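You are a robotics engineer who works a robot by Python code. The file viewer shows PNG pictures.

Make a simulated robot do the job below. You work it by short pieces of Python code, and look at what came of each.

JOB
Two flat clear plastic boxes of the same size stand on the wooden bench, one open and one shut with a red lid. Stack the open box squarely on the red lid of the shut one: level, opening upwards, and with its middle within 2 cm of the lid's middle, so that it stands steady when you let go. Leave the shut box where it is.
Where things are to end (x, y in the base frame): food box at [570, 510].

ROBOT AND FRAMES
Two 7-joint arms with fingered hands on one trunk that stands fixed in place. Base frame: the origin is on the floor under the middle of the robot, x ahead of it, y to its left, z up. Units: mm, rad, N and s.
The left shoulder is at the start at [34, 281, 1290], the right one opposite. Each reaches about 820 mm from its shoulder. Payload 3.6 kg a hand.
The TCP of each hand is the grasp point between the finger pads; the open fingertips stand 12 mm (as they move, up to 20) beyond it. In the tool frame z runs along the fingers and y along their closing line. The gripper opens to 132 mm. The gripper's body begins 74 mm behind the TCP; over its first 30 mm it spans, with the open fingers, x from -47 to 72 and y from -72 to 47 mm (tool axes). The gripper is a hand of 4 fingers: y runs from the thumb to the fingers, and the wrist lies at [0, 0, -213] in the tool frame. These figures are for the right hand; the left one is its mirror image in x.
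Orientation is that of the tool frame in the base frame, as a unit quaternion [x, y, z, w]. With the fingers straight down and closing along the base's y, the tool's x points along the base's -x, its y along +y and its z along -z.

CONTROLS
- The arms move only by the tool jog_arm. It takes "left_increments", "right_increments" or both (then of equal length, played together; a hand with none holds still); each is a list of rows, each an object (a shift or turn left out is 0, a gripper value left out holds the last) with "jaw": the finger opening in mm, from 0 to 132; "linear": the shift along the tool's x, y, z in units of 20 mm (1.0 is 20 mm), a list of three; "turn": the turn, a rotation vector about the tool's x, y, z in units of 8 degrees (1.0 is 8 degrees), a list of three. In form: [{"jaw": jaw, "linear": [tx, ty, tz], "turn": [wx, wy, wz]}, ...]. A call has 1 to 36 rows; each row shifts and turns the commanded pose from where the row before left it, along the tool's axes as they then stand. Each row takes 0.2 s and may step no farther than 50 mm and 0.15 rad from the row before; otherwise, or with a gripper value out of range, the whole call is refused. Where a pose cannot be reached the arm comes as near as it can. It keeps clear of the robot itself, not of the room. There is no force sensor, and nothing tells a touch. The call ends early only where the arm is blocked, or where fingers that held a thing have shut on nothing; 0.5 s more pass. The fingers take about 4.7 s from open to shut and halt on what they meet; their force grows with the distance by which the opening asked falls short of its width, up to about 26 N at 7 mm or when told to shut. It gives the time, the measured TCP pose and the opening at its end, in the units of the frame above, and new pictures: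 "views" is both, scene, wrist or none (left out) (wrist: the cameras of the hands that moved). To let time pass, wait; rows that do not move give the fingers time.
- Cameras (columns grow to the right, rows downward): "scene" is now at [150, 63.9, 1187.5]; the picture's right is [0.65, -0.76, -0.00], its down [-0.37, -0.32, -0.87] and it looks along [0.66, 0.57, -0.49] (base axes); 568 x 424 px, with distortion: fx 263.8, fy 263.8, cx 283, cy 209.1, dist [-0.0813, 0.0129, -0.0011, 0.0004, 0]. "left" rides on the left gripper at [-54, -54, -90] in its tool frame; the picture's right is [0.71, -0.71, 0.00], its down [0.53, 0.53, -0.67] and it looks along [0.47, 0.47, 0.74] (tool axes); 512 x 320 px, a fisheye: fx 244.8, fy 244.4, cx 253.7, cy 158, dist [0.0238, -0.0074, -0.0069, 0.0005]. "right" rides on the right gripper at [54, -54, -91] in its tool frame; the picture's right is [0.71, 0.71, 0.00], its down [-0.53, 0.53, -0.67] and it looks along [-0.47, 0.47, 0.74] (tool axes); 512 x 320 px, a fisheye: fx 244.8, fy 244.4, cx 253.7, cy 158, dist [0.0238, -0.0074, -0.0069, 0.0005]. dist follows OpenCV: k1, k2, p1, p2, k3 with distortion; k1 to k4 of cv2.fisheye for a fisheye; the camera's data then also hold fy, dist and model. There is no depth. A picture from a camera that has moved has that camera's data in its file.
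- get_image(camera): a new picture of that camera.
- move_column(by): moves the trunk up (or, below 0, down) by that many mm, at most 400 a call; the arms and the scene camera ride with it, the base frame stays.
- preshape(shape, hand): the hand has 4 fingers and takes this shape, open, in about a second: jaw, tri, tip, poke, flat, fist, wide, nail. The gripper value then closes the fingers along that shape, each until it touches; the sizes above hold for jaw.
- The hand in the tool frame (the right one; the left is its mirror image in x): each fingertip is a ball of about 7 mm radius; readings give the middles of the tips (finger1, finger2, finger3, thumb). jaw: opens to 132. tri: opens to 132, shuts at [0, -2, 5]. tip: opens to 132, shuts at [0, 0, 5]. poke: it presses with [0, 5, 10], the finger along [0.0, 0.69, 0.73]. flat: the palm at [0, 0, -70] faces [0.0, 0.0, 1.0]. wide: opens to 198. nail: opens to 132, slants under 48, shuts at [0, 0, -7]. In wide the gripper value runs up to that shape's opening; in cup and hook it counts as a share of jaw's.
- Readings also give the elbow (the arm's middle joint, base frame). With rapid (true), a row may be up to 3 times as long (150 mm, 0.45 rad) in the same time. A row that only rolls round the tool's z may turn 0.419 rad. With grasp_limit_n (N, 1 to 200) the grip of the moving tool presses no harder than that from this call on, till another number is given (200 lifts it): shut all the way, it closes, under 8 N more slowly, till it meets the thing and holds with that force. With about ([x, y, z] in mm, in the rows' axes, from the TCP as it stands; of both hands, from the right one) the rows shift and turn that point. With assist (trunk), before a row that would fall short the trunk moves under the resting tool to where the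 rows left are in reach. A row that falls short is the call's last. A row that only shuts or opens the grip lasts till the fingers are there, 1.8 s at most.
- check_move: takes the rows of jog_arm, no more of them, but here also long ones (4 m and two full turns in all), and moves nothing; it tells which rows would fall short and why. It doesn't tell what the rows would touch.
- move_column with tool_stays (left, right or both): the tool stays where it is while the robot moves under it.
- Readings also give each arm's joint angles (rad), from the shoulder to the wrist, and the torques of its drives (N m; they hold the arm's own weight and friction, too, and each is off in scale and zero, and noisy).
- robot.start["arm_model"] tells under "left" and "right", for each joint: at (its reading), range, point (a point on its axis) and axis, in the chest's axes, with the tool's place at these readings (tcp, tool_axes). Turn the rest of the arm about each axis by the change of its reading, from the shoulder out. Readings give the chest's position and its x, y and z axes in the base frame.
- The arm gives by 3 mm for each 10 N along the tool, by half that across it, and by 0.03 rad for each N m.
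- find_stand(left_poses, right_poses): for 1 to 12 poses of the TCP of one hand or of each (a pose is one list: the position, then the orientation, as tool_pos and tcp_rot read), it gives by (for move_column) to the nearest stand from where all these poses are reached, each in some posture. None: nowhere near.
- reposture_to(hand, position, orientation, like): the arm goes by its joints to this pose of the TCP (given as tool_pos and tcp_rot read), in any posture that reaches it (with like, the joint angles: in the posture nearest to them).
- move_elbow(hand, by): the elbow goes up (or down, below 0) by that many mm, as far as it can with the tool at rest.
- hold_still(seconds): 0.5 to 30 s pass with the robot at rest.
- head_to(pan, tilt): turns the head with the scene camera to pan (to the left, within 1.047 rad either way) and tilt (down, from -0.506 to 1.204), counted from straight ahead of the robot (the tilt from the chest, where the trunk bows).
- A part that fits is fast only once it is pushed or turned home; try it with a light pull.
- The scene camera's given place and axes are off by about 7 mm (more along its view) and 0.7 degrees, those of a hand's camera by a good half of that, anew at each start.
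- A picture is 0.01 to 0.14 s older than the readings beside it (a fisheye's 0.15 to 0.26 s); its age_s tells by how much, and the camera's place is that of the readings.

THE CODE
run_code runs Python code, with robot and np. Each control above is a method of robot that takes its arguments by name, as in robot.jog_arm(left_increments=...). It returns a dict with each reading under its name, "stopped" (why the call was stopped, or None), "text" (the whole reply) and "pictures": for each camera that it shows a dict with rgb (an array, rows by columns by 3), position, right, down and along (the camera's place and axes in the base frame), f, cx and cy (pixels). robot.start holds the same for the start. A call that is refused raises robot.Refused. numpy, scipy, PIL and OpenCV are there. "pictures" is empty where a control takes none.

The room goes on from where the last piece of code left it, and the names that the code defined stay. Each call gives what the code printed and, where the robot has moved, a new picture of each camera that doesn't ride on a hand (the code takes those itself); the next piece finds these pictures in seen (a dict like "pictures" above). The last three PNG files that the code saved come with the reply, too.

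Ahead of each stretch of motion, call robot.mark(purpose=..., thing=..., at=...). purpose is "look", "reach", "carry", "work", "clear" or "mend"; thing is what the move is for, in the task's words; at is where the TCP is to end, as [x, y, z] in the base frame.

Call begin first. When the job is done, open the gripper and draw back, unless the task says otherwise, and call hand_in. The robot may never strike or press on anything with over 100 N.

Request:
begin()

```text
The code runs in /workdir/runs/start0.
time_s: 0.0
left_tool_pos: [283.1, 360.9, 1187.8]
left_tcp_rot: [0.0, 1.0, 0.0, 0.0]
left_width: 131.9
left_shape: jaw
left_fingertips: [[-72.7, -0.2, 5.3], [0.2, 72.9, 5.9], [72.9, -0.2, 5.4], [-0.2, -72.6, 4.6]]
left_joint angles: [0.7, 1.658, -0.302, 2.367, -1.211, 1.723, -0.585]
left_joint torques: [6.55, 8.95, 5.41, -1.83, 0.01, -0.09, -0.02]
left_elbow: [100.1, 585.0, 1343.1]
right_tool_pos: [352.1, 51.4, 1237.6]
right_tcp_rot: [0.0, 1.0, 0.0, 0.0]
right_width: 131.8
right_shape: jaw
right_fingertips: [[71.5, 0.1, 4.3], [-0.7, 72.0, 5.1], [-71.7, -0.6, 5.1], [0.3, -72.9, 5.0]]
right_joint angles: [1.77, 0.297, -1.025, 1.543, 1.754, -1.812, 0.08]
right_joint torques: [12.02, 3.12, 7.76, -0.31, -0.28, 0.12, -0.07]
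right_elbow: [340.0, -229.9, 1373.3]
trunk travel left (down, up): [-562.0, 114.0]
chest position: [1.7, -0.5, 1290.3]
chest axes: [[1.0, -0.0005, -0.004], [0.0005, 1.0, -0.0001], [0.004, 0.0001, 1.0]]
head pan, tilt: [0.714, 0.515]
at 0 s; pictures: scene
```

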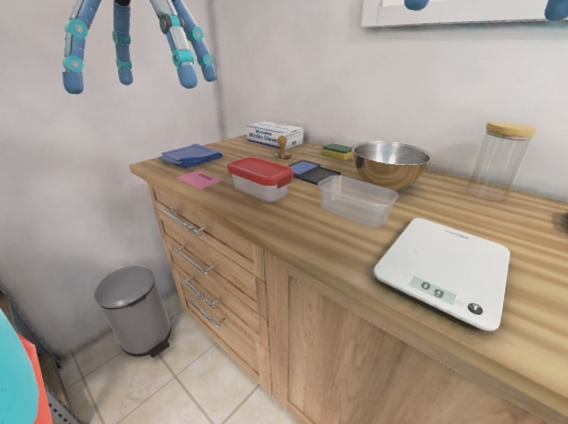

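```python
import cv2, json
from PIL import Image
print(robot.start.keys())
print(robot.start['arm_model'])
P={}
for c in ['scene','left','right']:
    r=robot.get_image(camera=c)
    p=r['pictures'][c]; P[c]=p
    print(c,{k:v for k,v in p.items() if k!='rgb'})
im=P['scene']['rgb']
Image.fromarray(im[130:250,210:420]).resize((1260,720),Image.BICUBIC).save('a.png')
Image.fromarray(P['left']['rgb']).resize((1024,640),Image.BICUBIC).save('b.png')
Image.fromarray(P['right']['rgb']).resize((1024,640),Image.BICUBIC).save('c.png')
```

```text
dict_keys(['stopped', 'text', 'time_s', 'left_tool_pos', 'left_tcp_rot', 'left_width', 'left_shape', 'left_fingertips', 'left_joint angles', 'left_joint torques', 'left_elbow', 'right_tool_pos', 'right_tcp_rot', 'right_width', 'right_shape', 'right_fingertips', 'right_joint angles', 'right_joint torques', 'right_elbow', 'trunk travel left (down, up)', 'chest position', 'chest axes', 'head pan, tilt', 'pictures', 'arm_model'])
{'left': {'at': [0.7004, 1.65876, -0.30194, 2.36614, -1.21196, 1.72281, -0.58521], 'range': [[-1.15192, 2.96706], [-0.40143, 2.56563], [-2.56563, 2.56563], [0.03491, 2.51327], [-2.86234, 2.86234], [-2.00713, 2.00713], [-3.00197, 3.00197]], 'point': [[19.1, 214.5, -3.5], [32.0, 281.1, 1.0], [44.7, 373.0, 13.7], [101.1, 582.2, 53.7], [173.2, 522.6, 78.1], [280.0, 361.3, 108.2], [280.2, 361.2, 53.2]], 'axis': [[0.0002, -0.9553, -0.2956], [0.7642, -0.1905, 0.6162], [-0.1356, -0.9815, -0.1353], [0.3748, 0.0756, -0.924], [-0.5452, 0.8241, -0.1537], [0.8337, 0.5521, 0.0032], [-0.004, 0.0001, 1.0]], 'slides': [False, False, False, False, False, False, False], 'tcp': [280.8, 361.2, -104.7], 'tool_axes': [[-1.0, 0.0002, -0.004], [0.0002, 1.0, -0.0001], [0.004, -0.0001, -1.0]]}, 'right': {'at': [1.76907, 0.2974, -1.02416, 1.54357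, 1.75493, -1.81235, 0.07976], 'range': [[-1.15192, 2.96706], [-0.40143, 2.56563], [-2.56563, 2.56563], [0.03491, 2.51327], [-2.86234, 2.86234], [-2.00713, 2.00713], [-3.00197, 3.00197]], 'point': [[19.1, -214.7, -3.5], [38.8, -275.6, 19.5], [130.5, -269.9, 37.1], [341.6, -228.4, 85.0], [363.0, -138.2, 112.3], [347.8, 51.3, 159.1], [348.0, 51.3, 104.1]], 'axis': [[-0.0002, -0.9554, 0.2955], [0.1977, -0.2897, -0.9365], [0.9803, 0.0607, 0.1881], [-0.1676, -0.249, 0.9539], [-0.078, 0.9679, 0.239], [0.9968, 0.0794, 0.004], [0.004, 0.0001, -1.0]], 'slides': [False, False, False, False, False, False, False], 'tcp': [348.6, 51.3, -53.8], 'tool_axes': [[-1.0, 0.0003, -0.004], [0.0003, 1.0, 0.0001], [0.004, 0.0001, -1.0]]}}
scene {'position': array([ 150. ,   63.9, 1187.5]), 'right': array([ 6.539e-01, -7.566e-01, -4.000e-04]), 'down': array([-0.3731, -0.3219, -0.8701]), 'along': array([ 0.6582,  0.5691, -0.4928]), 'f': 263.8, 'cx': 283.0, 'cy': 209.1, 'fy': 263.8, 'dist': array([-0.0813,  0.0129, -0.0011,  0.0004,  0.    ]), 'model': 'radial', 'age_s': 0.036}
left {'position': array([ 337.6,  307.3, 1277.2]), 'right': array([-7.075e-01, -7.067e-01,  7.000e-04]), 'down': array([-0.5255,  0.5267,  0.6682]), 'along': array([-0.4726,  0.4724, -0.744 ]), 'f': 244.8, 'cx': 253.7, 'cy': 158.0, 'fy': 244.4, 'dist': array([ 0.0238, -0.0074, -0.0069,  0.0005]), 'model': 'fisheye', 'age_s': 0.212}
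right {'position': array([ 298.2,   -2.3, 1327.9]), 'right': array([-7.052e-01,  7.091e-01,  1.000e-04]), 'down': array([0.5281, 0.5251, 0.6673]), 'along': array([ 0.4731,  0.4707, -0.7448]), 'f': 244.8, 'cx': 253.7, 'cy': 158.0, 'fy': 244.4, 'dist': array([ 0.0238, -0.0074, -0.0069,  0.0005]), 'model': 'fisheye', 'age_s': 0.175}
at 0 s; pictures: a.png, b.png, c.png
```

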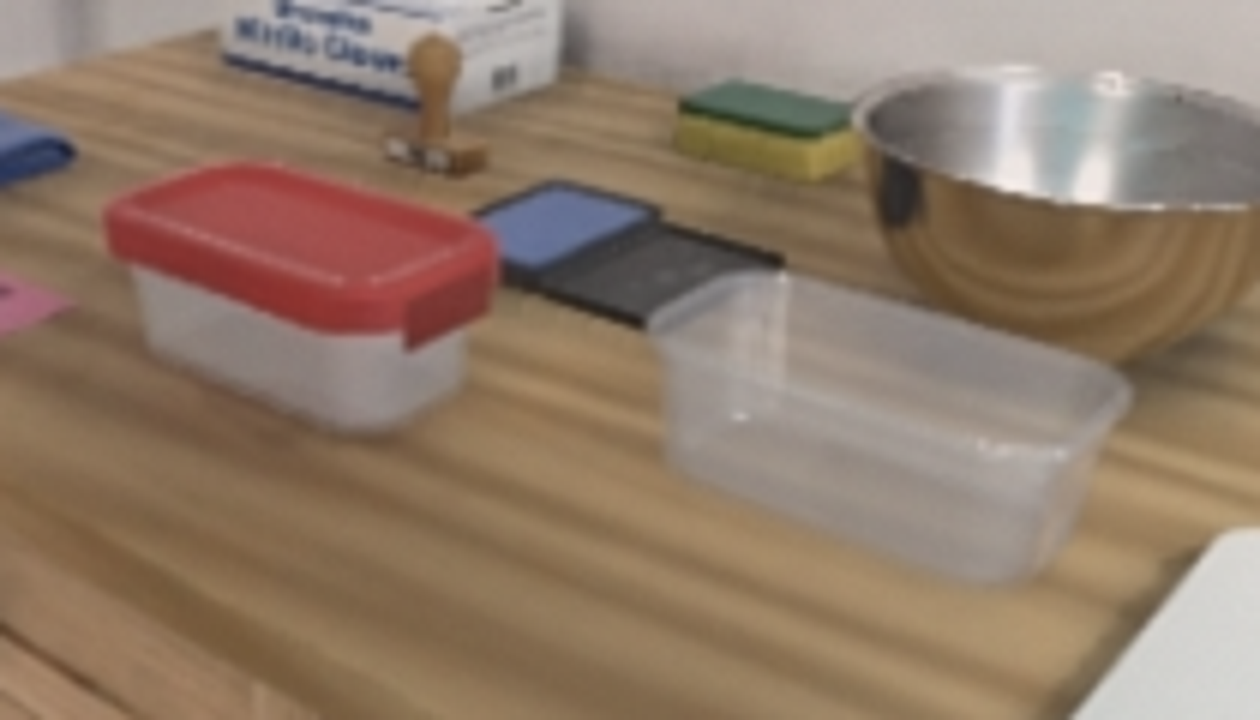

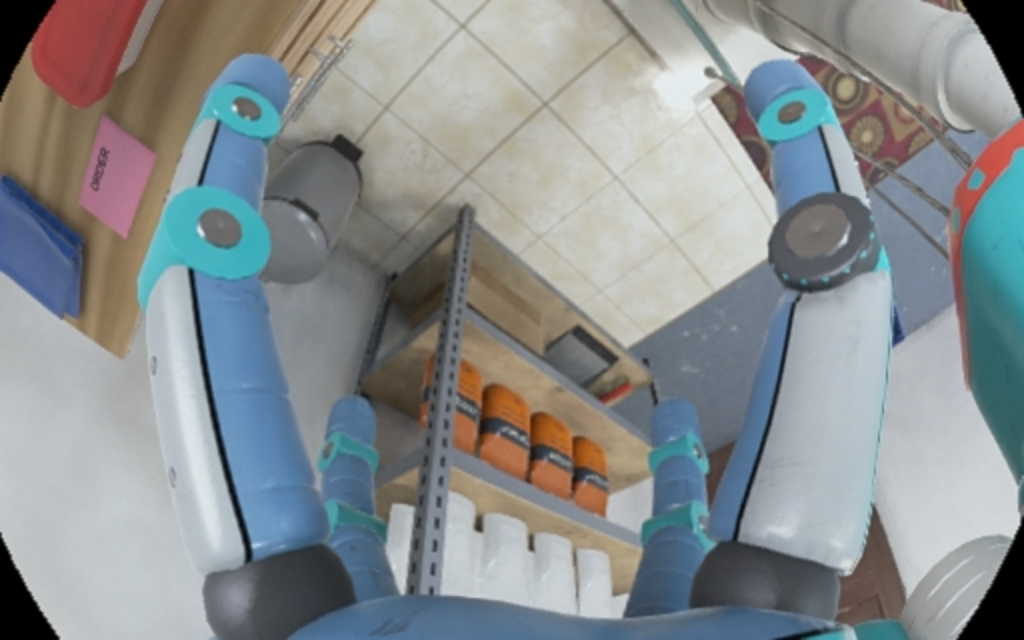

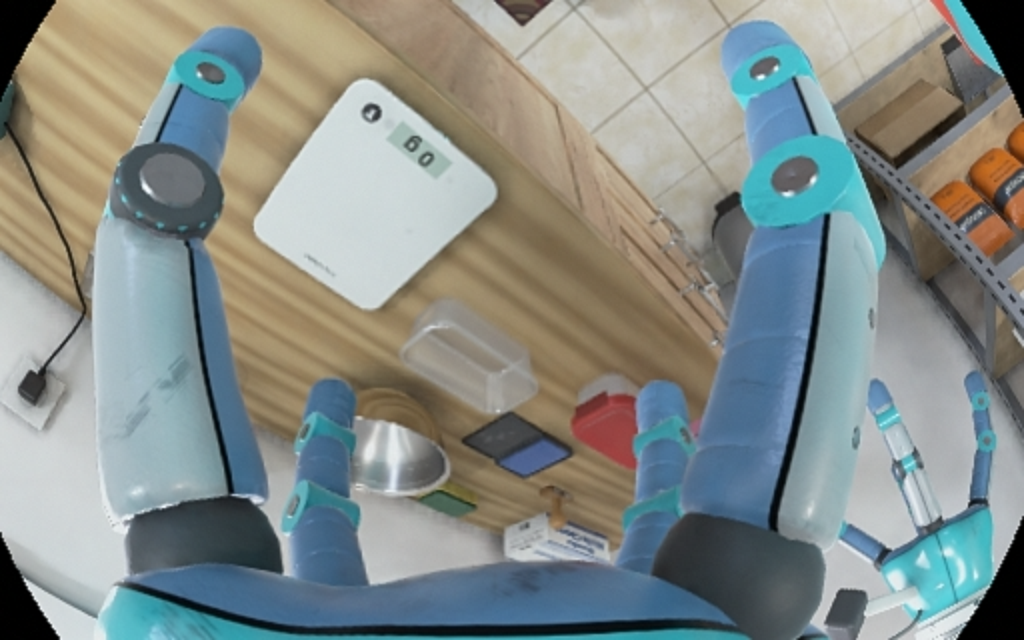

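```python
from scipy.spatial.transform import Rotation as Rot
from scipy.optimize import least_squares
def Kof(p): return np.array([[p['f'],0,p['cx']],[0,p['fy'],p['cy']],[0,0,1.]])
def Rof(p):
    M=np.array([p['right'],p['down'],p['along']]).T
    u,s,vt=np.linalg.svd(M); return u@vt
def ray(p,uv):
    a=np.array(uv,float).reshape(-1,1,2)
    if p['model']=='fisheye':
        x=(a[:,0,0]-p['cx'])/p['f']; y=(a[:,0,1]-p['cy'])/p['fy']
        td=np.hypot(x,y); t=td.copy(); k=p['dist']
        for i in range(30): t=td/(1+k[0]*t**2+k[1]*t**4+k[2]*t**6+k[3]*t**8)
        d=np.c_[np.sin(t)*x/td,np.sin(t)*y/td,np.cos(t)]
    else:
        n=cv2.undistortPointsIter(a,Kof(p),np.array(p['dist']),None,None,(3,100,1e-9))[:,0]
        d=np.c_[n,np.ones(len(n))]; d/=np.linalg.norm(d,axis=1)[:,None]
    return (d@Rof(p).T).squeeze()
def proj(p,X):
    c=(np.array(X,float).reshape(-1,3)-p['position'])@Rof(p)
    if p['model']=='fisheye':
        r=np.hypot(c[:,0],c[:,1]); t=np.arctan2(r,c[:,2]); k=p['dist']
        td=t*(1+k[0]*t**2+k[1]*t**4+k[2]*t**6+k[3]*t**8)
        return np.c_[p['cx']+p['f']*td*c[:,0]/r,p['cy']+p['fy']*td*c[:,1]/r].squeeze()
    return cv2.projectPoints(c,np.zeros(3),np.zeros(3),Kof(p),np.array(p['dist']))[0].squeeze()
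def onz(p,uv,z):
    d=np.atleast_2d(ray(p,uv)); o=np.array(p['position'])
    return (o+d*((z-o[2])/d[:,2])[:,None]).squeeze()
def tri(obs):
    A=np.zeros((3,3));b=np.zeros(3)
    for p,uv in obs:
        d=ray(p,uv);M=np.eye(3)-np.outer(d,d);A+=M;b+=M@p['position']
    X=np.linalg.solve(A,b)
    return X.round(1),[np.round(proj(p,X)-uv,1) for p,uv in obs]
def avg(c,n=8):
    ps=[robot.get_image(camera=c)['pictures'][c] for i in range(n)]
    p=dict(ps[-1]); p['rgb']=np.mean([q['rgb'].astype(float) for q in ps],0).round().astype(np.uint8); return p
from PIL import ImageDraw
def crop(p,x0,y0,x1,y1,s,name,lines=(),grid=10):
    im=Image.fromarray(p['rgb'][y0:y1,x0:x1]).resize(((x1-x0)*s,(y1-y0)*s),Image.BICUBIC)
    d=ImageDraw.Draw(im)
    if grid:
        for x in range((x0//grid+1)*grid,x1,grid):
            X=(x-x0+.5)*s; d.line([X,0,X,8],fill='yellow'); d.text((X-8,9),str(x),fill='yellow')
        for y in range((y0//grid+1)*grid,y1,grid):
            Y=(y-y0+.5)*s; d.line([0,Y,8,Y],fill='yellow'); d.text((10,Y-5),str(y),fill='yellow')
    for X,col in lines:
        uv=(np.atleast_2d(proj(p,X))-[x0,y0]+.5)*s
        for u in uv: d.ellipse([u[0]-1,u[1]-1,u[0]+1,u[1]+1],fill=col)
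    im.save(name)
for c in P: P[c]=avg(c,5)
crop(P['scene'],150,125,320,215,8,'a.png')
crop(P['right'],190,135,330,285,7,'b.png')
crop(P['left'],0,0,130,190,5,'c.png')
```

```text
at 0 s; pictures: a.png, b.png, c.png
```

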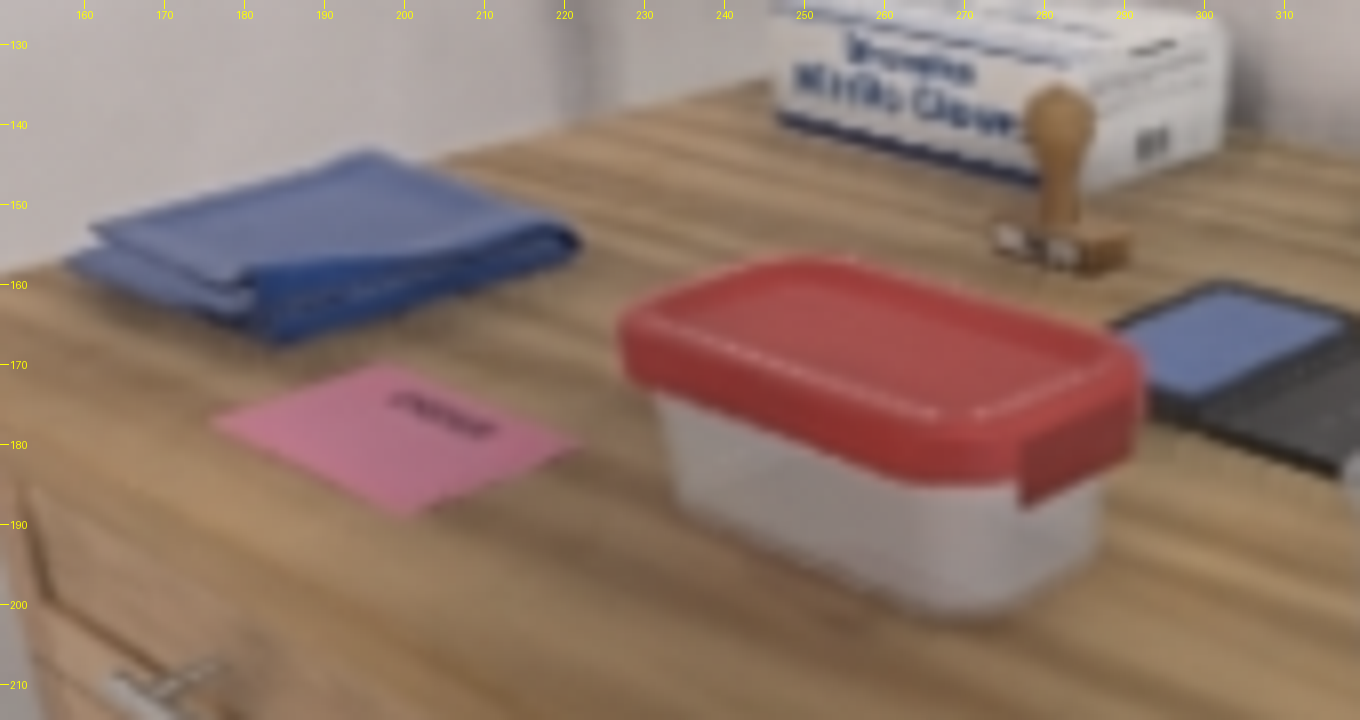

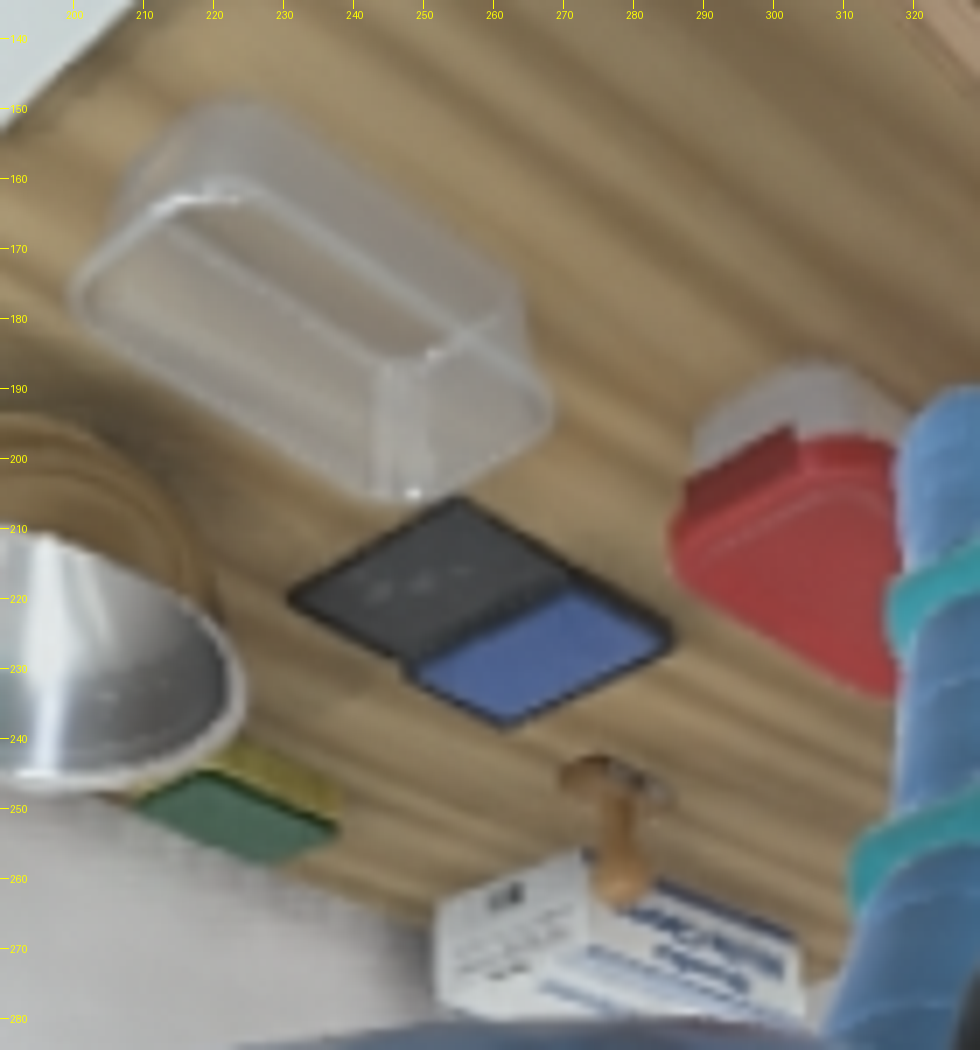

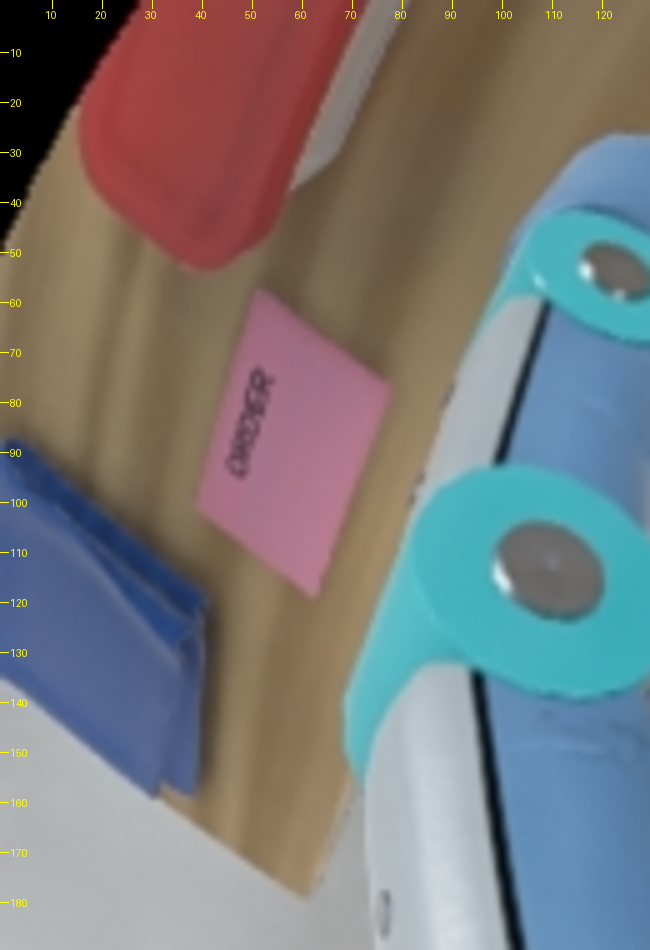

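```python
S,L,Rr=P['scene'],P['left'],P['right']
for a,b in [((175.5,177.3),(62.5,119.5)),((199.7,189.3),(78.2,77)),((222.7,180.3),(51.3,56.8)),((197.8,169.3),(38.7,101))]:
    print('slip',tri([(S,a),(L,b)]))
for a,b in [((302.5,160.7),(283,226)),((317.8,165),(261.8,237.3)),((277,188.3),(303,195.2)),((282,139),(278.5,260.3))]:
    print('R',tri([(S,a),(Rr,b)]))
crop(S,280,140,440,240,8,'a.png')
crop(S,360,205,520,340,7,'b.png')
crop(Rr,115,30,265,165,7,'c.png')
```

```text
slip (array([484.3, 777.4, 888.9]), [array([-0.4, -0.1]), array([-0.2, -0.5])])
slip (array([482.4, 643.5, 890.9]), [array([0.1, 0. ]), array([0. , 0.1])])
slip (array([560. , 643.9, 891.2]), [array([ 0.3, -0. ]), array([0.1, 0.3])])
slip (array([560.5, 772. , 892.7]), [array([-0., -0.]), array([-0., -0.])])
R (array([625.1, 421.1, 987.9]), [array([-2.2, -2.4]), array([-2. , -2.1])])
R (array([748.8, 465.7, 942.1]), [array([-3.8, -5.1]), array([-3.5, -4.8])])
R (array([549.6, 426.4, 935.2]), [array([0.3, 0.3]), array([0.2, 0.2])])
R (array([827.5, 652.8, 953.1]), [array([0.3, 0.3]), array([0.3, 0.2])])
at 0 s; pictures: a.png, b.png, c.png
```

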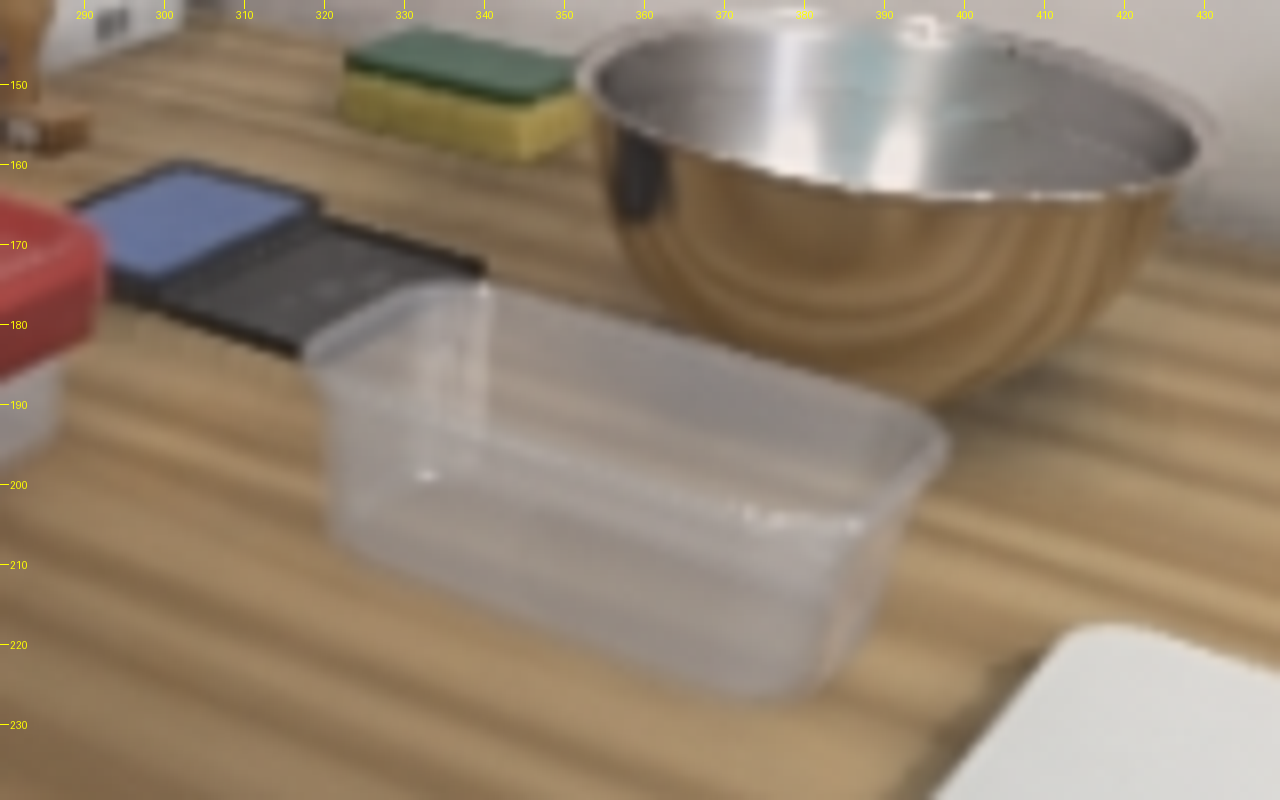

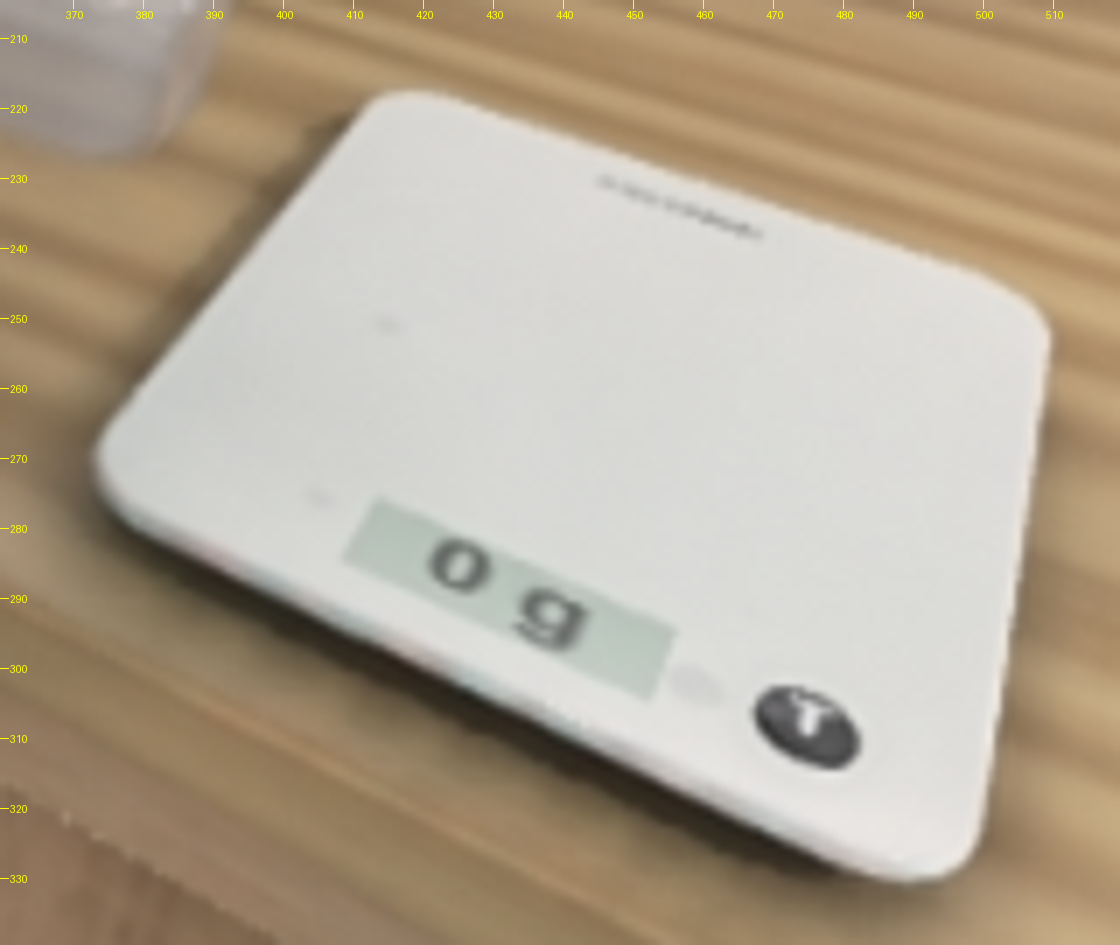

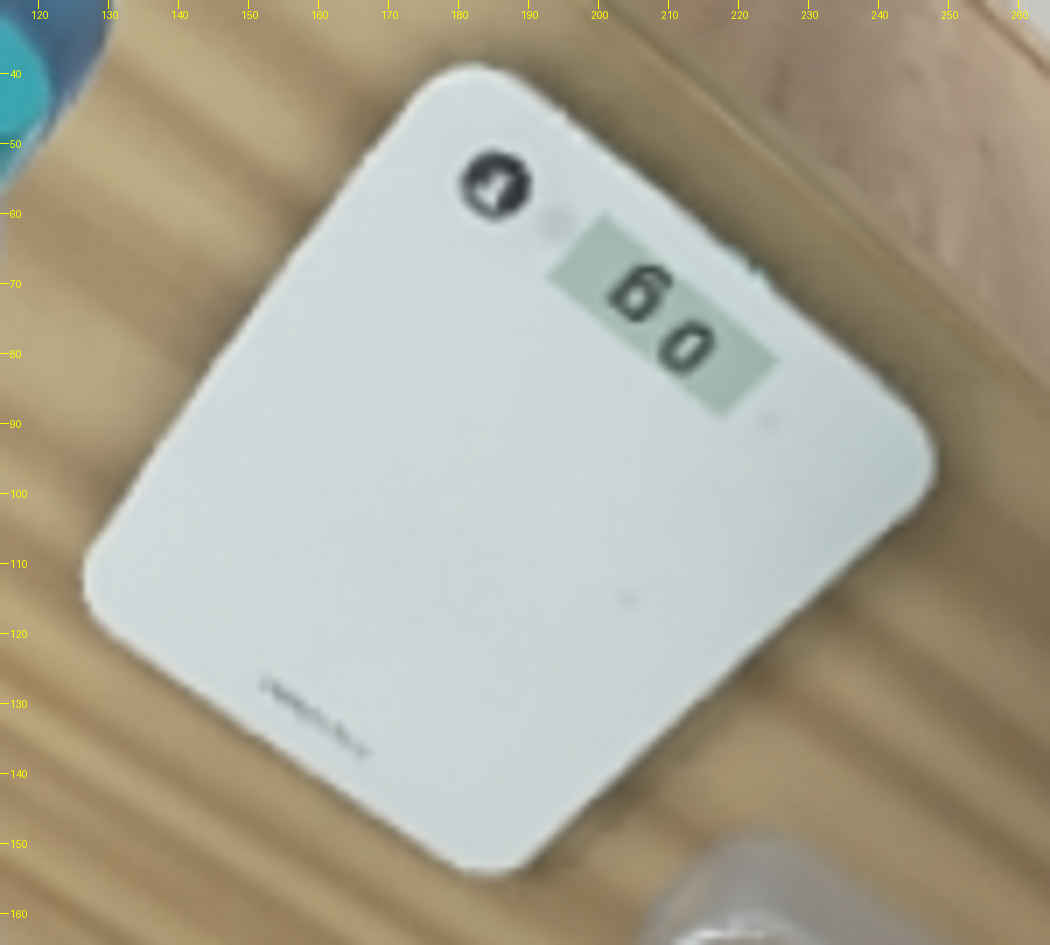

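```python
SR=[((474.7,308.4),(185.2,56)),((413.2,275.3),(217.8,89.3)),((408,284.6),(225.8,81)),((456.3,294.3),(192.5,69)),((452.6,304.7),(200.6,60)),((414.7,251),(203.8,115)),
 ((302.5,160.2),(261.8,238)),((317.8,165),(249,230.7)),((298.5,174.3),(270.8,219)),((340.3,172.5),(230.3,220)),((277,188.3),(303,195.2)),((282,139),(278.5,260.3))]
SL=[((175.5,177.3),(62.5,119.5)),((199.7,189.3),(78.2,77)),((222.7,180.3),(51.3,56.8)),((197.8,169.3),(38.7,101))]
for a,b in SR: print(tri([(S,a),(Rr,b)]))
def rr(cx,cy,yaw,W,Ln,r,z,n=14,m=30):
    # W along x, Ln along y at yaw 0
    pts=[]
    cs=[(1,1),(-1,1),(-1,-1),(1,-1)]
    arcs=[]
    for i,(sx,sy) in enumerate(cs):
        t=np.linspace(0,np.pi/2,n)+i*np.pi/2
        arcs.append(np.c_[sx*(W/2-r)+r*np.cos(t),sy*(Ln/2-r)+r*np.sin(t)])
    for i in range(4):
        pts.append(arcs[i]); pts.append(np.linspace(arcs[i][-1],arcs[(i+1)%4][0],m)[1:-1])
    q=np.vstack(pts); c,s=np.cos(yaw),np.sin(yaw)
    return np.c_[cx+c*q[:,0]-s*q[:,1],cy+s*q[:,0]+c*q[:,1],np.full(len(q),z)]
def dcurve(C,pts):
    A=C;B=np.roll(C,-1,0);out=[]
    for u in np.array(pts,float):
        t=np.clip(((u-A)*(B-A)).sum(1)/(((B-A)**2).sum(1)+1e-12),0,1)
        e=u-(A+t[:,None]*(B-A));d=np.linalg.norm(e,axis=1);i=d.argmin()
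        v=(B-A)[i]
        out.append(d[i]*np.sign(v[0]*e[i,1]-v[1]*e[i,0]))
    return np.array(out)
def cv(pts,x0,y0,s): return np.array(pts,float)/s+[x0,y0]-.5
rimS=cv([(303,355),(345,320),(400,288),(450,281),(550,300),(700,340),(850,385),(925,410),(950,445),(915,490),(870,528),(820,535),(750,525),(600,482),(450,432),(350,395)],280,140,8)
botS=cv([(330,535),(370,573),(450,605),(600,660),(700,695),(760,704),(820,692),(860,645)],280,140,8)
rimR=cv([(70,295),(110,245),(170,195),(230,177),(280,195),(400,280),(500,348),(553,405),(530,445),(470,483),(410,507),(350,498),(250,440),(150,375),(90,335)],190,135,7)
botR=cv([(130,180),(180,120),(230,97),(280,110),(400,195),(490,258),(520,295)],190,135,7)
def f(x):
    cx,cy,yaw,W,Ln,r,zt,Wb,Lb,zb=x
    top=rr(cx,cy,yaw,W,Ln,r,zt);bot=rr(cx,cy,yaw,Wb,Lb,max(r-(W-Wb)/2,3),zb)
    return np.r_[dcurve(proj(S,top),rimS),dcurve(proj(S,bot),botS),dcurve(proj(Rr,top),rimR),dcurve(proj(Rr,bot),botR)]
o=least_squares(f,[630,290,0,95,170,22,945,80,155,890]); print(o.x.round(3),o.fun.std()); ob=o.x
lidS=cv([(620,320),(680,288),(750,262),(810,255),(870,262),(1000,297),(1100,328),(1143,360)],150,125,8)
lidbS=cv([(628,380),(700,410),(800,447),(900,482),(960,488),(1010,482)],150,125,8)
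bot2S=cv([(678,505),(720,535),(800,568),(900,605),(960,616),(1020,607),(1080,565)],150,125,8)
lidR=cv([(668,545),(690,590),(770,640),(850,688),(890,697)],190,135,7)
lidbR=cv([(805,437),(850,433),(890,442)],190,135,7)
bot2R=cv([(700,420),(750,385),(810,362),(860,375),(900,402)],190,135,7)
lidL=cv([(135,5),(105,60),(80,130),(95,195),(140,240),(200,270)],0,0,5)
lidbL=cv([(365,5),(330,95),(295,180),(275,235)],0,0,5)
bot2L=cv([(405,5),(370,80),(338,155)],0,0,5)
def g(x):
    cx,cy,yaw,W,Ln,r,zt,zl,Wb,Lb,zb=x
    top=rr(cx,cy,yaw,W-2,Ln-2,r-1,zt);lb=rr(cx,cy,yaw,W,Ln,r,zl);bot=rr(cx,cy,yaw,Wb,Lb,max(r-(W-Wb)/2,3),zb)
    return np.concatenate([dcurve(proj(p,C),u) for p,C,u in [(S,top,lidS),(S,lb,lidbS),(S,bot,bot2S),(Rr,top,lidR),(Rr,lb,lidbR),(Rr,bot,bot2R),(L,top,lidL),(L,lb,lidbL),(L,bot,bot2L)]])
o=least_squares(g,[570,510,0,100,175,25,955,938,80,155,890]); print(o.x.round(3),o.fun.std()); sb=o.x
ln=[(rr(*ob[:7]),'lime'),(rr(*ob[:3],ob[7],ob[8],15,ob[9]),'cyan'),(rr(*sb[:7]),'lime'),(rr(*sb[:3],sb[8],sb[9],15,sb[10]),'cyan')]
crop(S,215,140,410,240,7,'a.png',ln)
crop(Rr,190,135,350,255,7,'b.png',ln)
```

```text
(array([477.5,  11.3, 913.3]), [array([5.4, 3.8]), array([2.3, 3.2])])
(array([487.6,  97. , 914.2]), [array([3.6, 2.8]), array([2.1, 2.5])])
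(array([464.9,  96.8, 913.2]), [array([3.8, 3. ]), array([2.1, 2.6])])
(array([488.1,  36.7, 913.9]), [array([4.7, 3.4]), array([2.3, 3. ])])
(array([464.4,  36.8, 914.5]), [array([4.9, 3.7]), array([2.3, 3. ])])
(array([553. , 114.4, 910.7]), [array([3.3, 2.4]), array([2. , 2.3])])
(array([812.6, 551.1, 903.7]), [array([0.5, 0.4]), array([0.4, 0.4])])
(array([810.7, 488.8, 902. ]), [array([0.8, 0.7]), array([0.7, 0.7])])
(array([713.9, 489.6, 900.4]), [array([0.8, 0.7]), array([0.7, 0.7])])
(array([811.8, 408.3, 897.3]), [array([1.1, 0.9]), array([0.9, 0.9])])
(array([549.6, 426.4, 935.2]), [array([0.3, 0.3]), array([0.2, 0.2])])
(array([827.5, 652.8, 953.1]), [array([0.3, 0.3]), array([0.3, 0.2])])
[ 6.28458e+02  2.69355e+02 -6.00000e-03  9.34750e+01  1.64119e+02
  2.74840e+01  9.53473e+02  7.31320e+01  1.43336e+02  8.99163e+02] 1.1250348668935153
[ 5.78572e+02  5.12648e+02 -2.10000e-02  9.55430e+01  1.78561e+02
  3.00090e+01  9.57814e+02  9.42982e+02  6.61130e+01  1.41081e+02
  8.90820e+02] 0.8924606018953621
at 0 s; pictures: a.png, b.png
```

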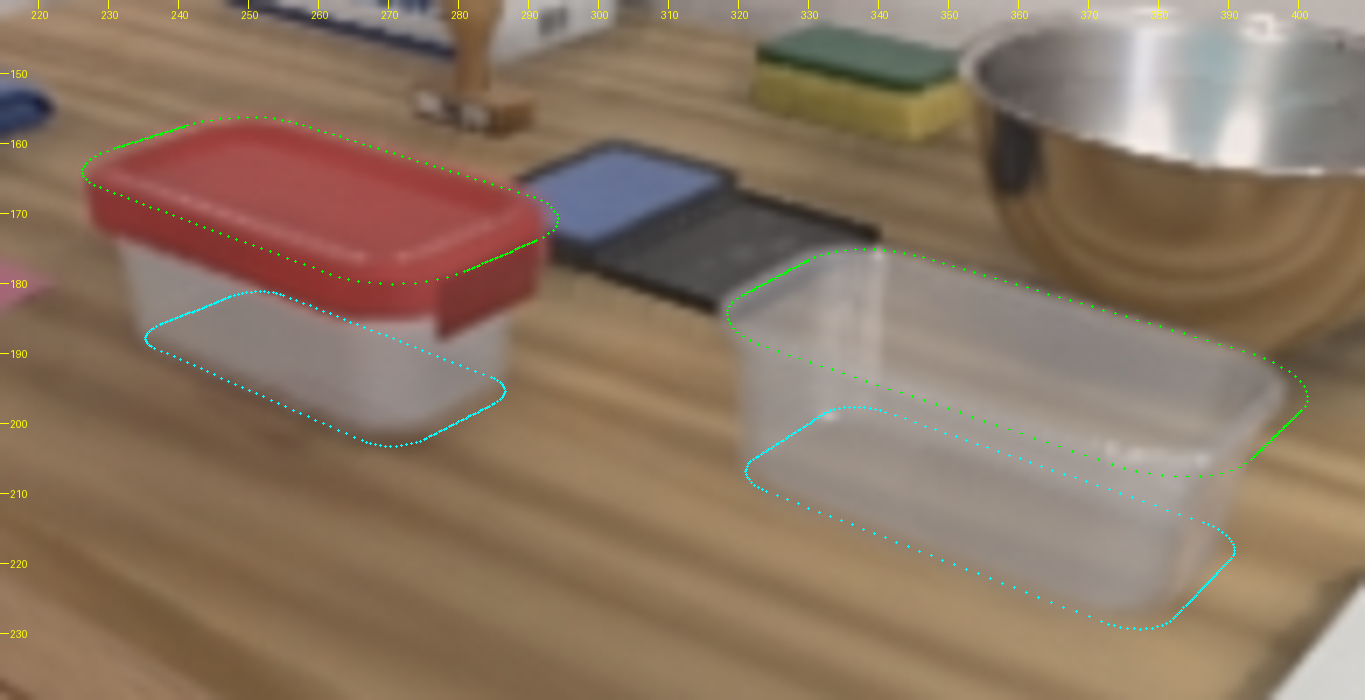

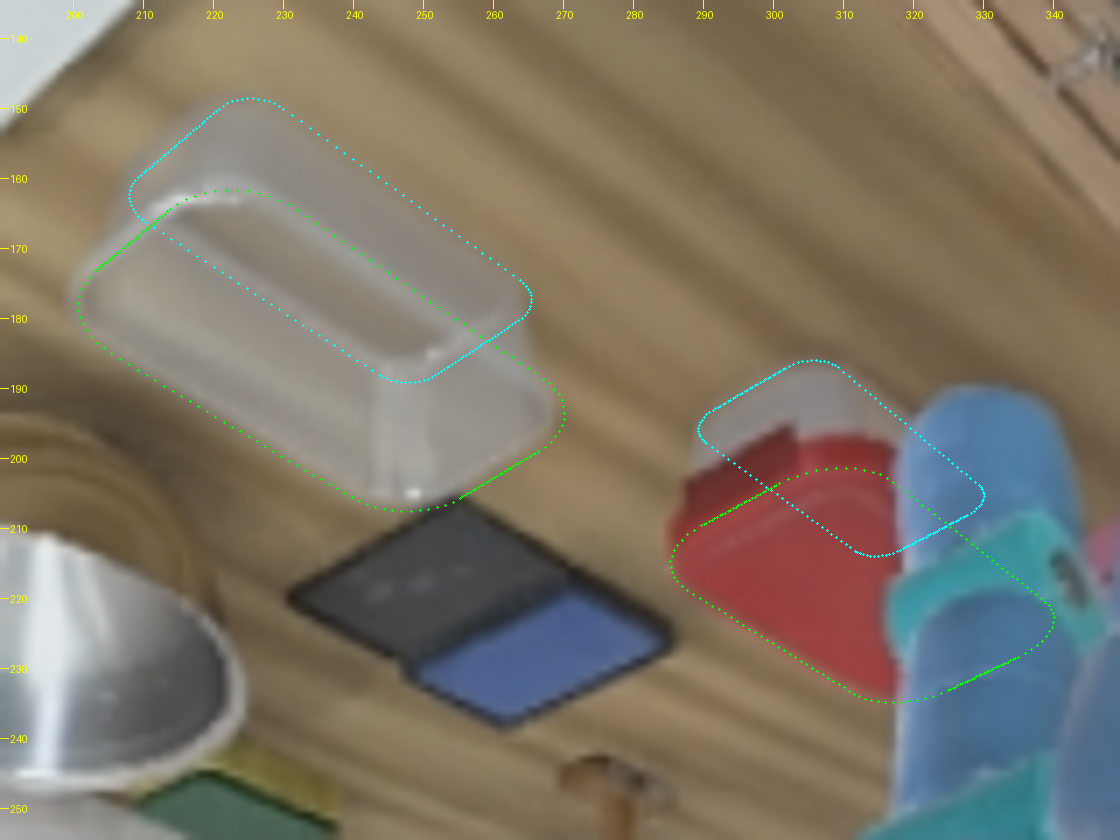

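```python
crop(S,50,0,230,110,7,'a.png',[(np.array(robot.start['left_tool_pos'])+Rot.from_quat(robot.start['left_tcp_rot']).apply(robot.start['left_fingertips']),'red')])
crop(S,380,0,568,50,7,'b.png',[(np.array(robot.start['right_tool_pos'])+Rot.from_quat(robot.start['right_tcp_rot']).apply(robot.start['right_fingertips']),'red')])
R0=Rot.from_quat([0,1,0,0])
for yaw in [0,-45,-90,90]:
    q=(Rot.from_euler('z',yaw,degrees=True)*R0).as_quat().tolist()
    r=robot.find_stand(left_poses=[[630,270,925]+q,[630,270,1030]+q,[575,512,1030]+q,[575,512,985]+q,[575,512,1080]+q])
    print(yaw,r['text'] if isinstance(r,dict) else r)
```

```text
0 by: None
-45 by: None
-90 by: None
90 by: None
at 0 s; pictures: scene, a.png, b.png
```

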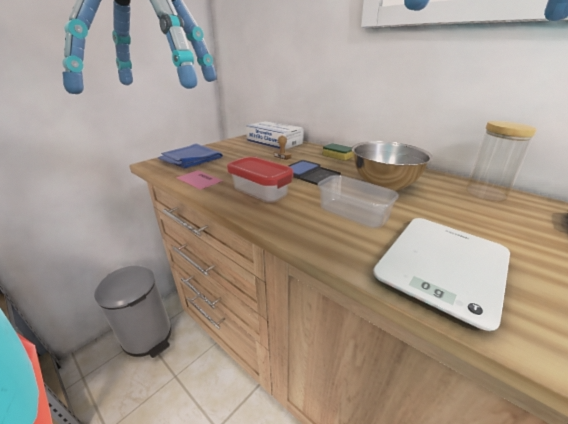

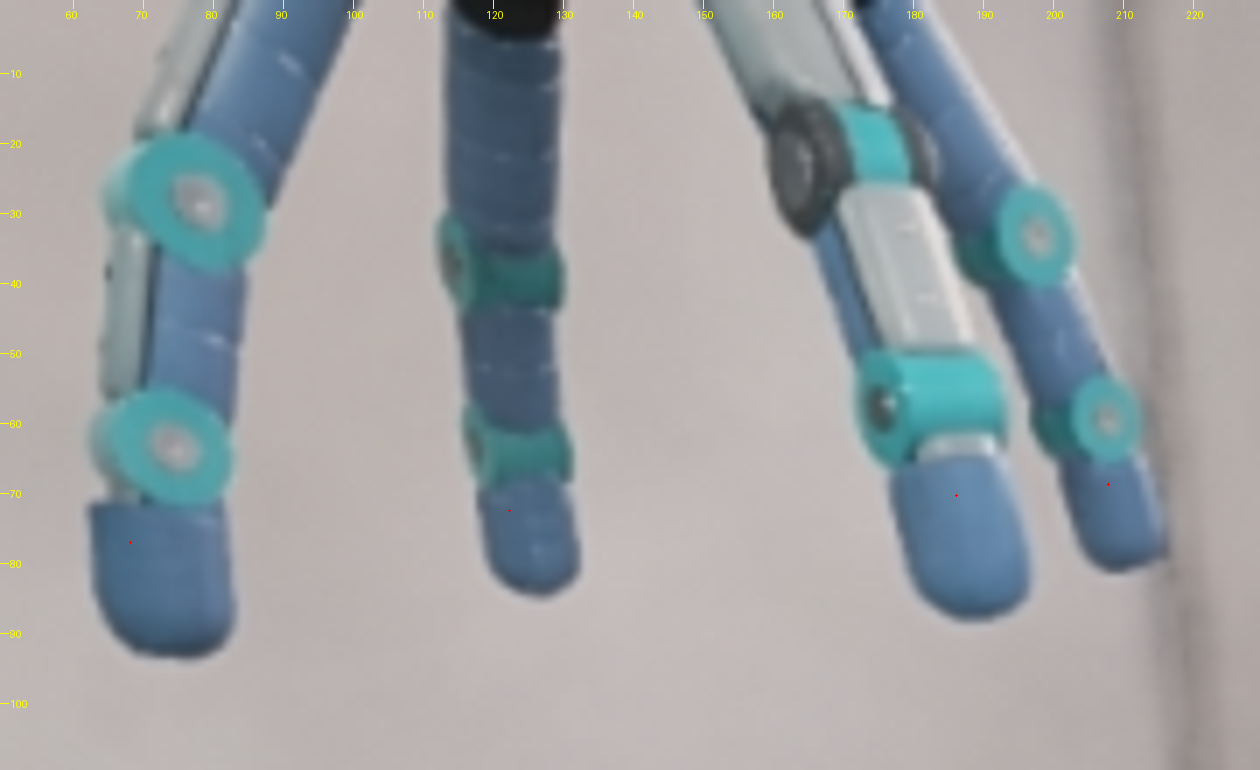

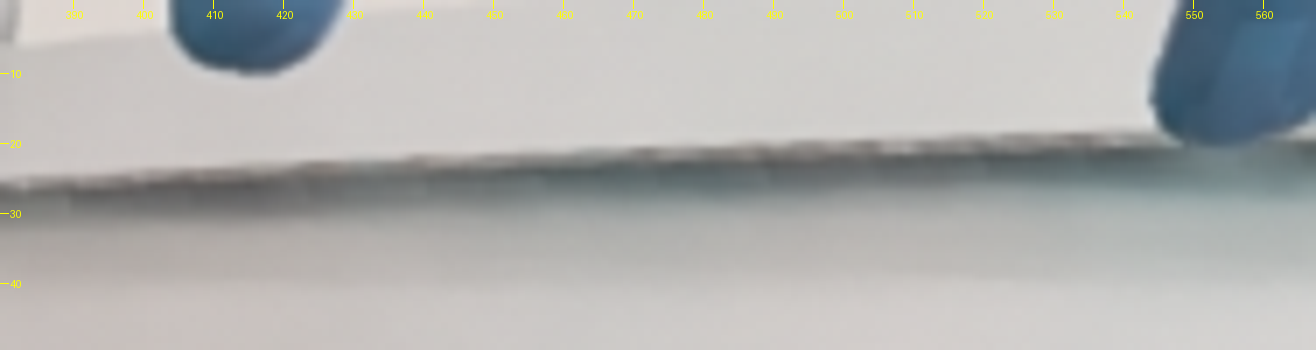

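```python
def ori(yaw,lean): return Rot.from_euler('y',-lean,degrees=True)*Rot.from_euler('z',yaw,degrees=True)*R0
for lean in [0,5,10,15,20]:
  for yaw in [0,-90]:
    q=ori(yaw,lean).as_quat().tolist()
    out=[robot.find_stand(left_poses=[p+q])['text'] for p in ([628,270,930],[628,270,1020],[572,512,1020],[572,512,990],[560,500,1060])]
    print(lean,yaw,out)
def adj(p,d):
    q=dict(p);M=Rot.from_rotvec(np.radians(d[3:6])).as_matrix()@Rof(p)
    q['position']=p['position']+d[:3];q['right'],q['down'],q['along']=M.T;return q
tipsL=np.array(robot.start['left_tool_pos'])+Rot.from_quat(robot.start['left_tcp_rot']).apply(robot.start['left_fingertips'])
tipsR=np.array(robot.start['right_tool_pos'])+Rot.from_quat(robot.start['right_tcp_rot']).apply(robot.start['right_fingertips'])
print(proj(S,tipsL),proj(S,tipsR))
tipuv=cv([(1120,527),(535,552),(165,590),(968,560)],50,0,7)
def full(x,show=False):
    s,l,r=adj(S,x[:6]),adj(L,x[6:12]),adj(Rr,x[12:18])
    res=[x[:3]/5,x[3:6]/.5,x[6:9]/2.5,x[9:12]/.3,x[12:15]/2.5,x[15:18]/.3]
    zb,H,W,Ln,rad,Wb,Lb,cx,cy,yaw,c2x,c2y,yaw2,dW,dt,dl=x[18:]
    for prs,c in [(SR,r),(SL,l)]:
        for a,b in prs:
            A=np.zeros((3,3));bb=np.zeros(3)
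            for p,uv in [(s,a),(c,b)]:
                d=ray(p,uv);M=np.eye(3)-np.outer(d,d);A+=M;bb+=M@p['position']
            X=np.linalg.solve(A,bb);res+=[(proj(s,X)-a)/.5,(proj(c,X)-b)/.5]
            if prs is SL: res.append([(X[2]-zb-.5)/2])
            if show: print(X.round(1))
    res.append((proj(s,tipsL)-tipuv).ravel()/2)
    top=rr(cx,cy,yaw,W,Ln,rad,zb+H);bot=rr(cx,cy,yaw,Wb,Lb,rad-8,zb+1)
    t2=rr(c2x,c2y,yaw2,W+dW-2,Ln+dW-2,rad+dW/2-1,zb+H+dt);lb=rr(c2x,c2y,yaw2,W+dW,Ln+dW,rad+dW/2,zb+H+dl);b2=rr(c2x,c2y,yaw2,Wb,Lb,rad-8,zb+1)
    for p,C,u in [(s,top,rimS),(s,bot,botS),(r,top,rimR),(r,bot,botR),(s,t2,lidS),(s,lb,lidbS),(s,b2,bot2S),(r,t2,lidR),(r,lb,lidbR),(r,b2,bot2R),(l,t2,lidL),(l,lb,lidbL),(l,b2,bot2L)]:
        res.append(dcurve(proj(p,C),u)/.6)
    return np.concatenate(res)
x0=np.r_[np.zeros(18),893,56,93,164,25,73,143,628,270,0,575,512,0,6,5,-12]
o=least_squares(full,x0,loss='soft_l1',x_scale='jac',max_nfev=40);np.set_printoptions(suppress=True,precision=3)
print(o.x[:18].reshape(3,6),o.x[18:],o.fun.std());full(o.x,True);B=o.x
print(np.sqrt(np.diag(np.linalg.inv(o.jac.T@o.jac)))[18:])
```

```text
0 0 ['by: None', 'by: None', 'by: None', 'by: None', 'by: 0.0']
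0 -90 ['by: None', 'by: None', 'by: None', 'by: None', 'by: 0.0']
5 0 ['by: -200.0', 'by: None', 'by: 0.0', 'by: -100.0', 'by: 0.0']
5 -90 ['by: -200.0', 'by: None', 'by: 0.0', 'by: -100.0', 'by: 0.0']
10 0 ['by: -200.0', 'by: 0.0', 'by: 0.0', 'by: -100.0', 'by: 0.0']
10 -90 ['by: -200.0', 'by: 0.0', 'by: 0.0', 'by: -100.0', 'by: 0.0']
15 0 ['by: -200.0', 'by: -100.0', 'by: -100.0', 'by: -100.0', 'by: 0.0']
15 -90 ['by: -200.0', 'by: -100.0', 'by: -100.0', 'by: -100.0', 'by: 0.0']
20 0 ['by: -200.0', 'by: -100.0', 'by: -100.0', 'by: -100.0', 'by: 0.0']
20 -90 ['by: -200.0', 'by: -100.0', 'by: -100.0', 'by: -100.0', 'by: 0.0']
[[207.87528458  68.67535627]
 [122.35399658  72.46484149]
 [ 68.10873402  76.93414592]
 [186.11281335  70.24830748]] [[ 693.86099389 -158.65794774]
 [ 429.96013727  -15.90205221]
 [ 575.20195189   -3.45304165]
 [1866.81500721 -495.22076994]]
[[-5.137 -8.059  7.573  0.03   0.517 -0.058]
 [-1.867 -0.029  0.818  0.094  0.05  -0.052]
 [ 3.515  4.755  0.261 -0.084 -0.174 -0.037]] [889.538  58.696  95.655 168.189  29.852  72.704 147.536 638.677 273.405
  -0.003 582.375 517.525   0.015   5.517   7.917  -7.6  ] 0.7841715532902234
[482.3   8.5 909.6]
[493.5  96.  909.8]
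[470.7  96.  908.2]
[493.2  34.4 910.2]
[469.4  34.5 910.4]
[559.2 113.5 907.1]
[823.7 558.5 898.9]
[821.3 494.7 897.4]
[724.2 496.9 895.1]
[821.9 412.4 892.9]
[557.7 433.6 930.4]
[836.9 659.9 950.2]
[482.7 779.9 889.1]
[481.1 645.5 890.4]
[559.7 646.1 890.1]
[559.7 774.5 892.4]
[6.566 1.386 2.092 3.15  2.065 2.573 3.245 6.935 3.811 0.015 6.086 6.546
 0.014 2.274 1.298 1.317]
at 0 s; pictures: scene
```

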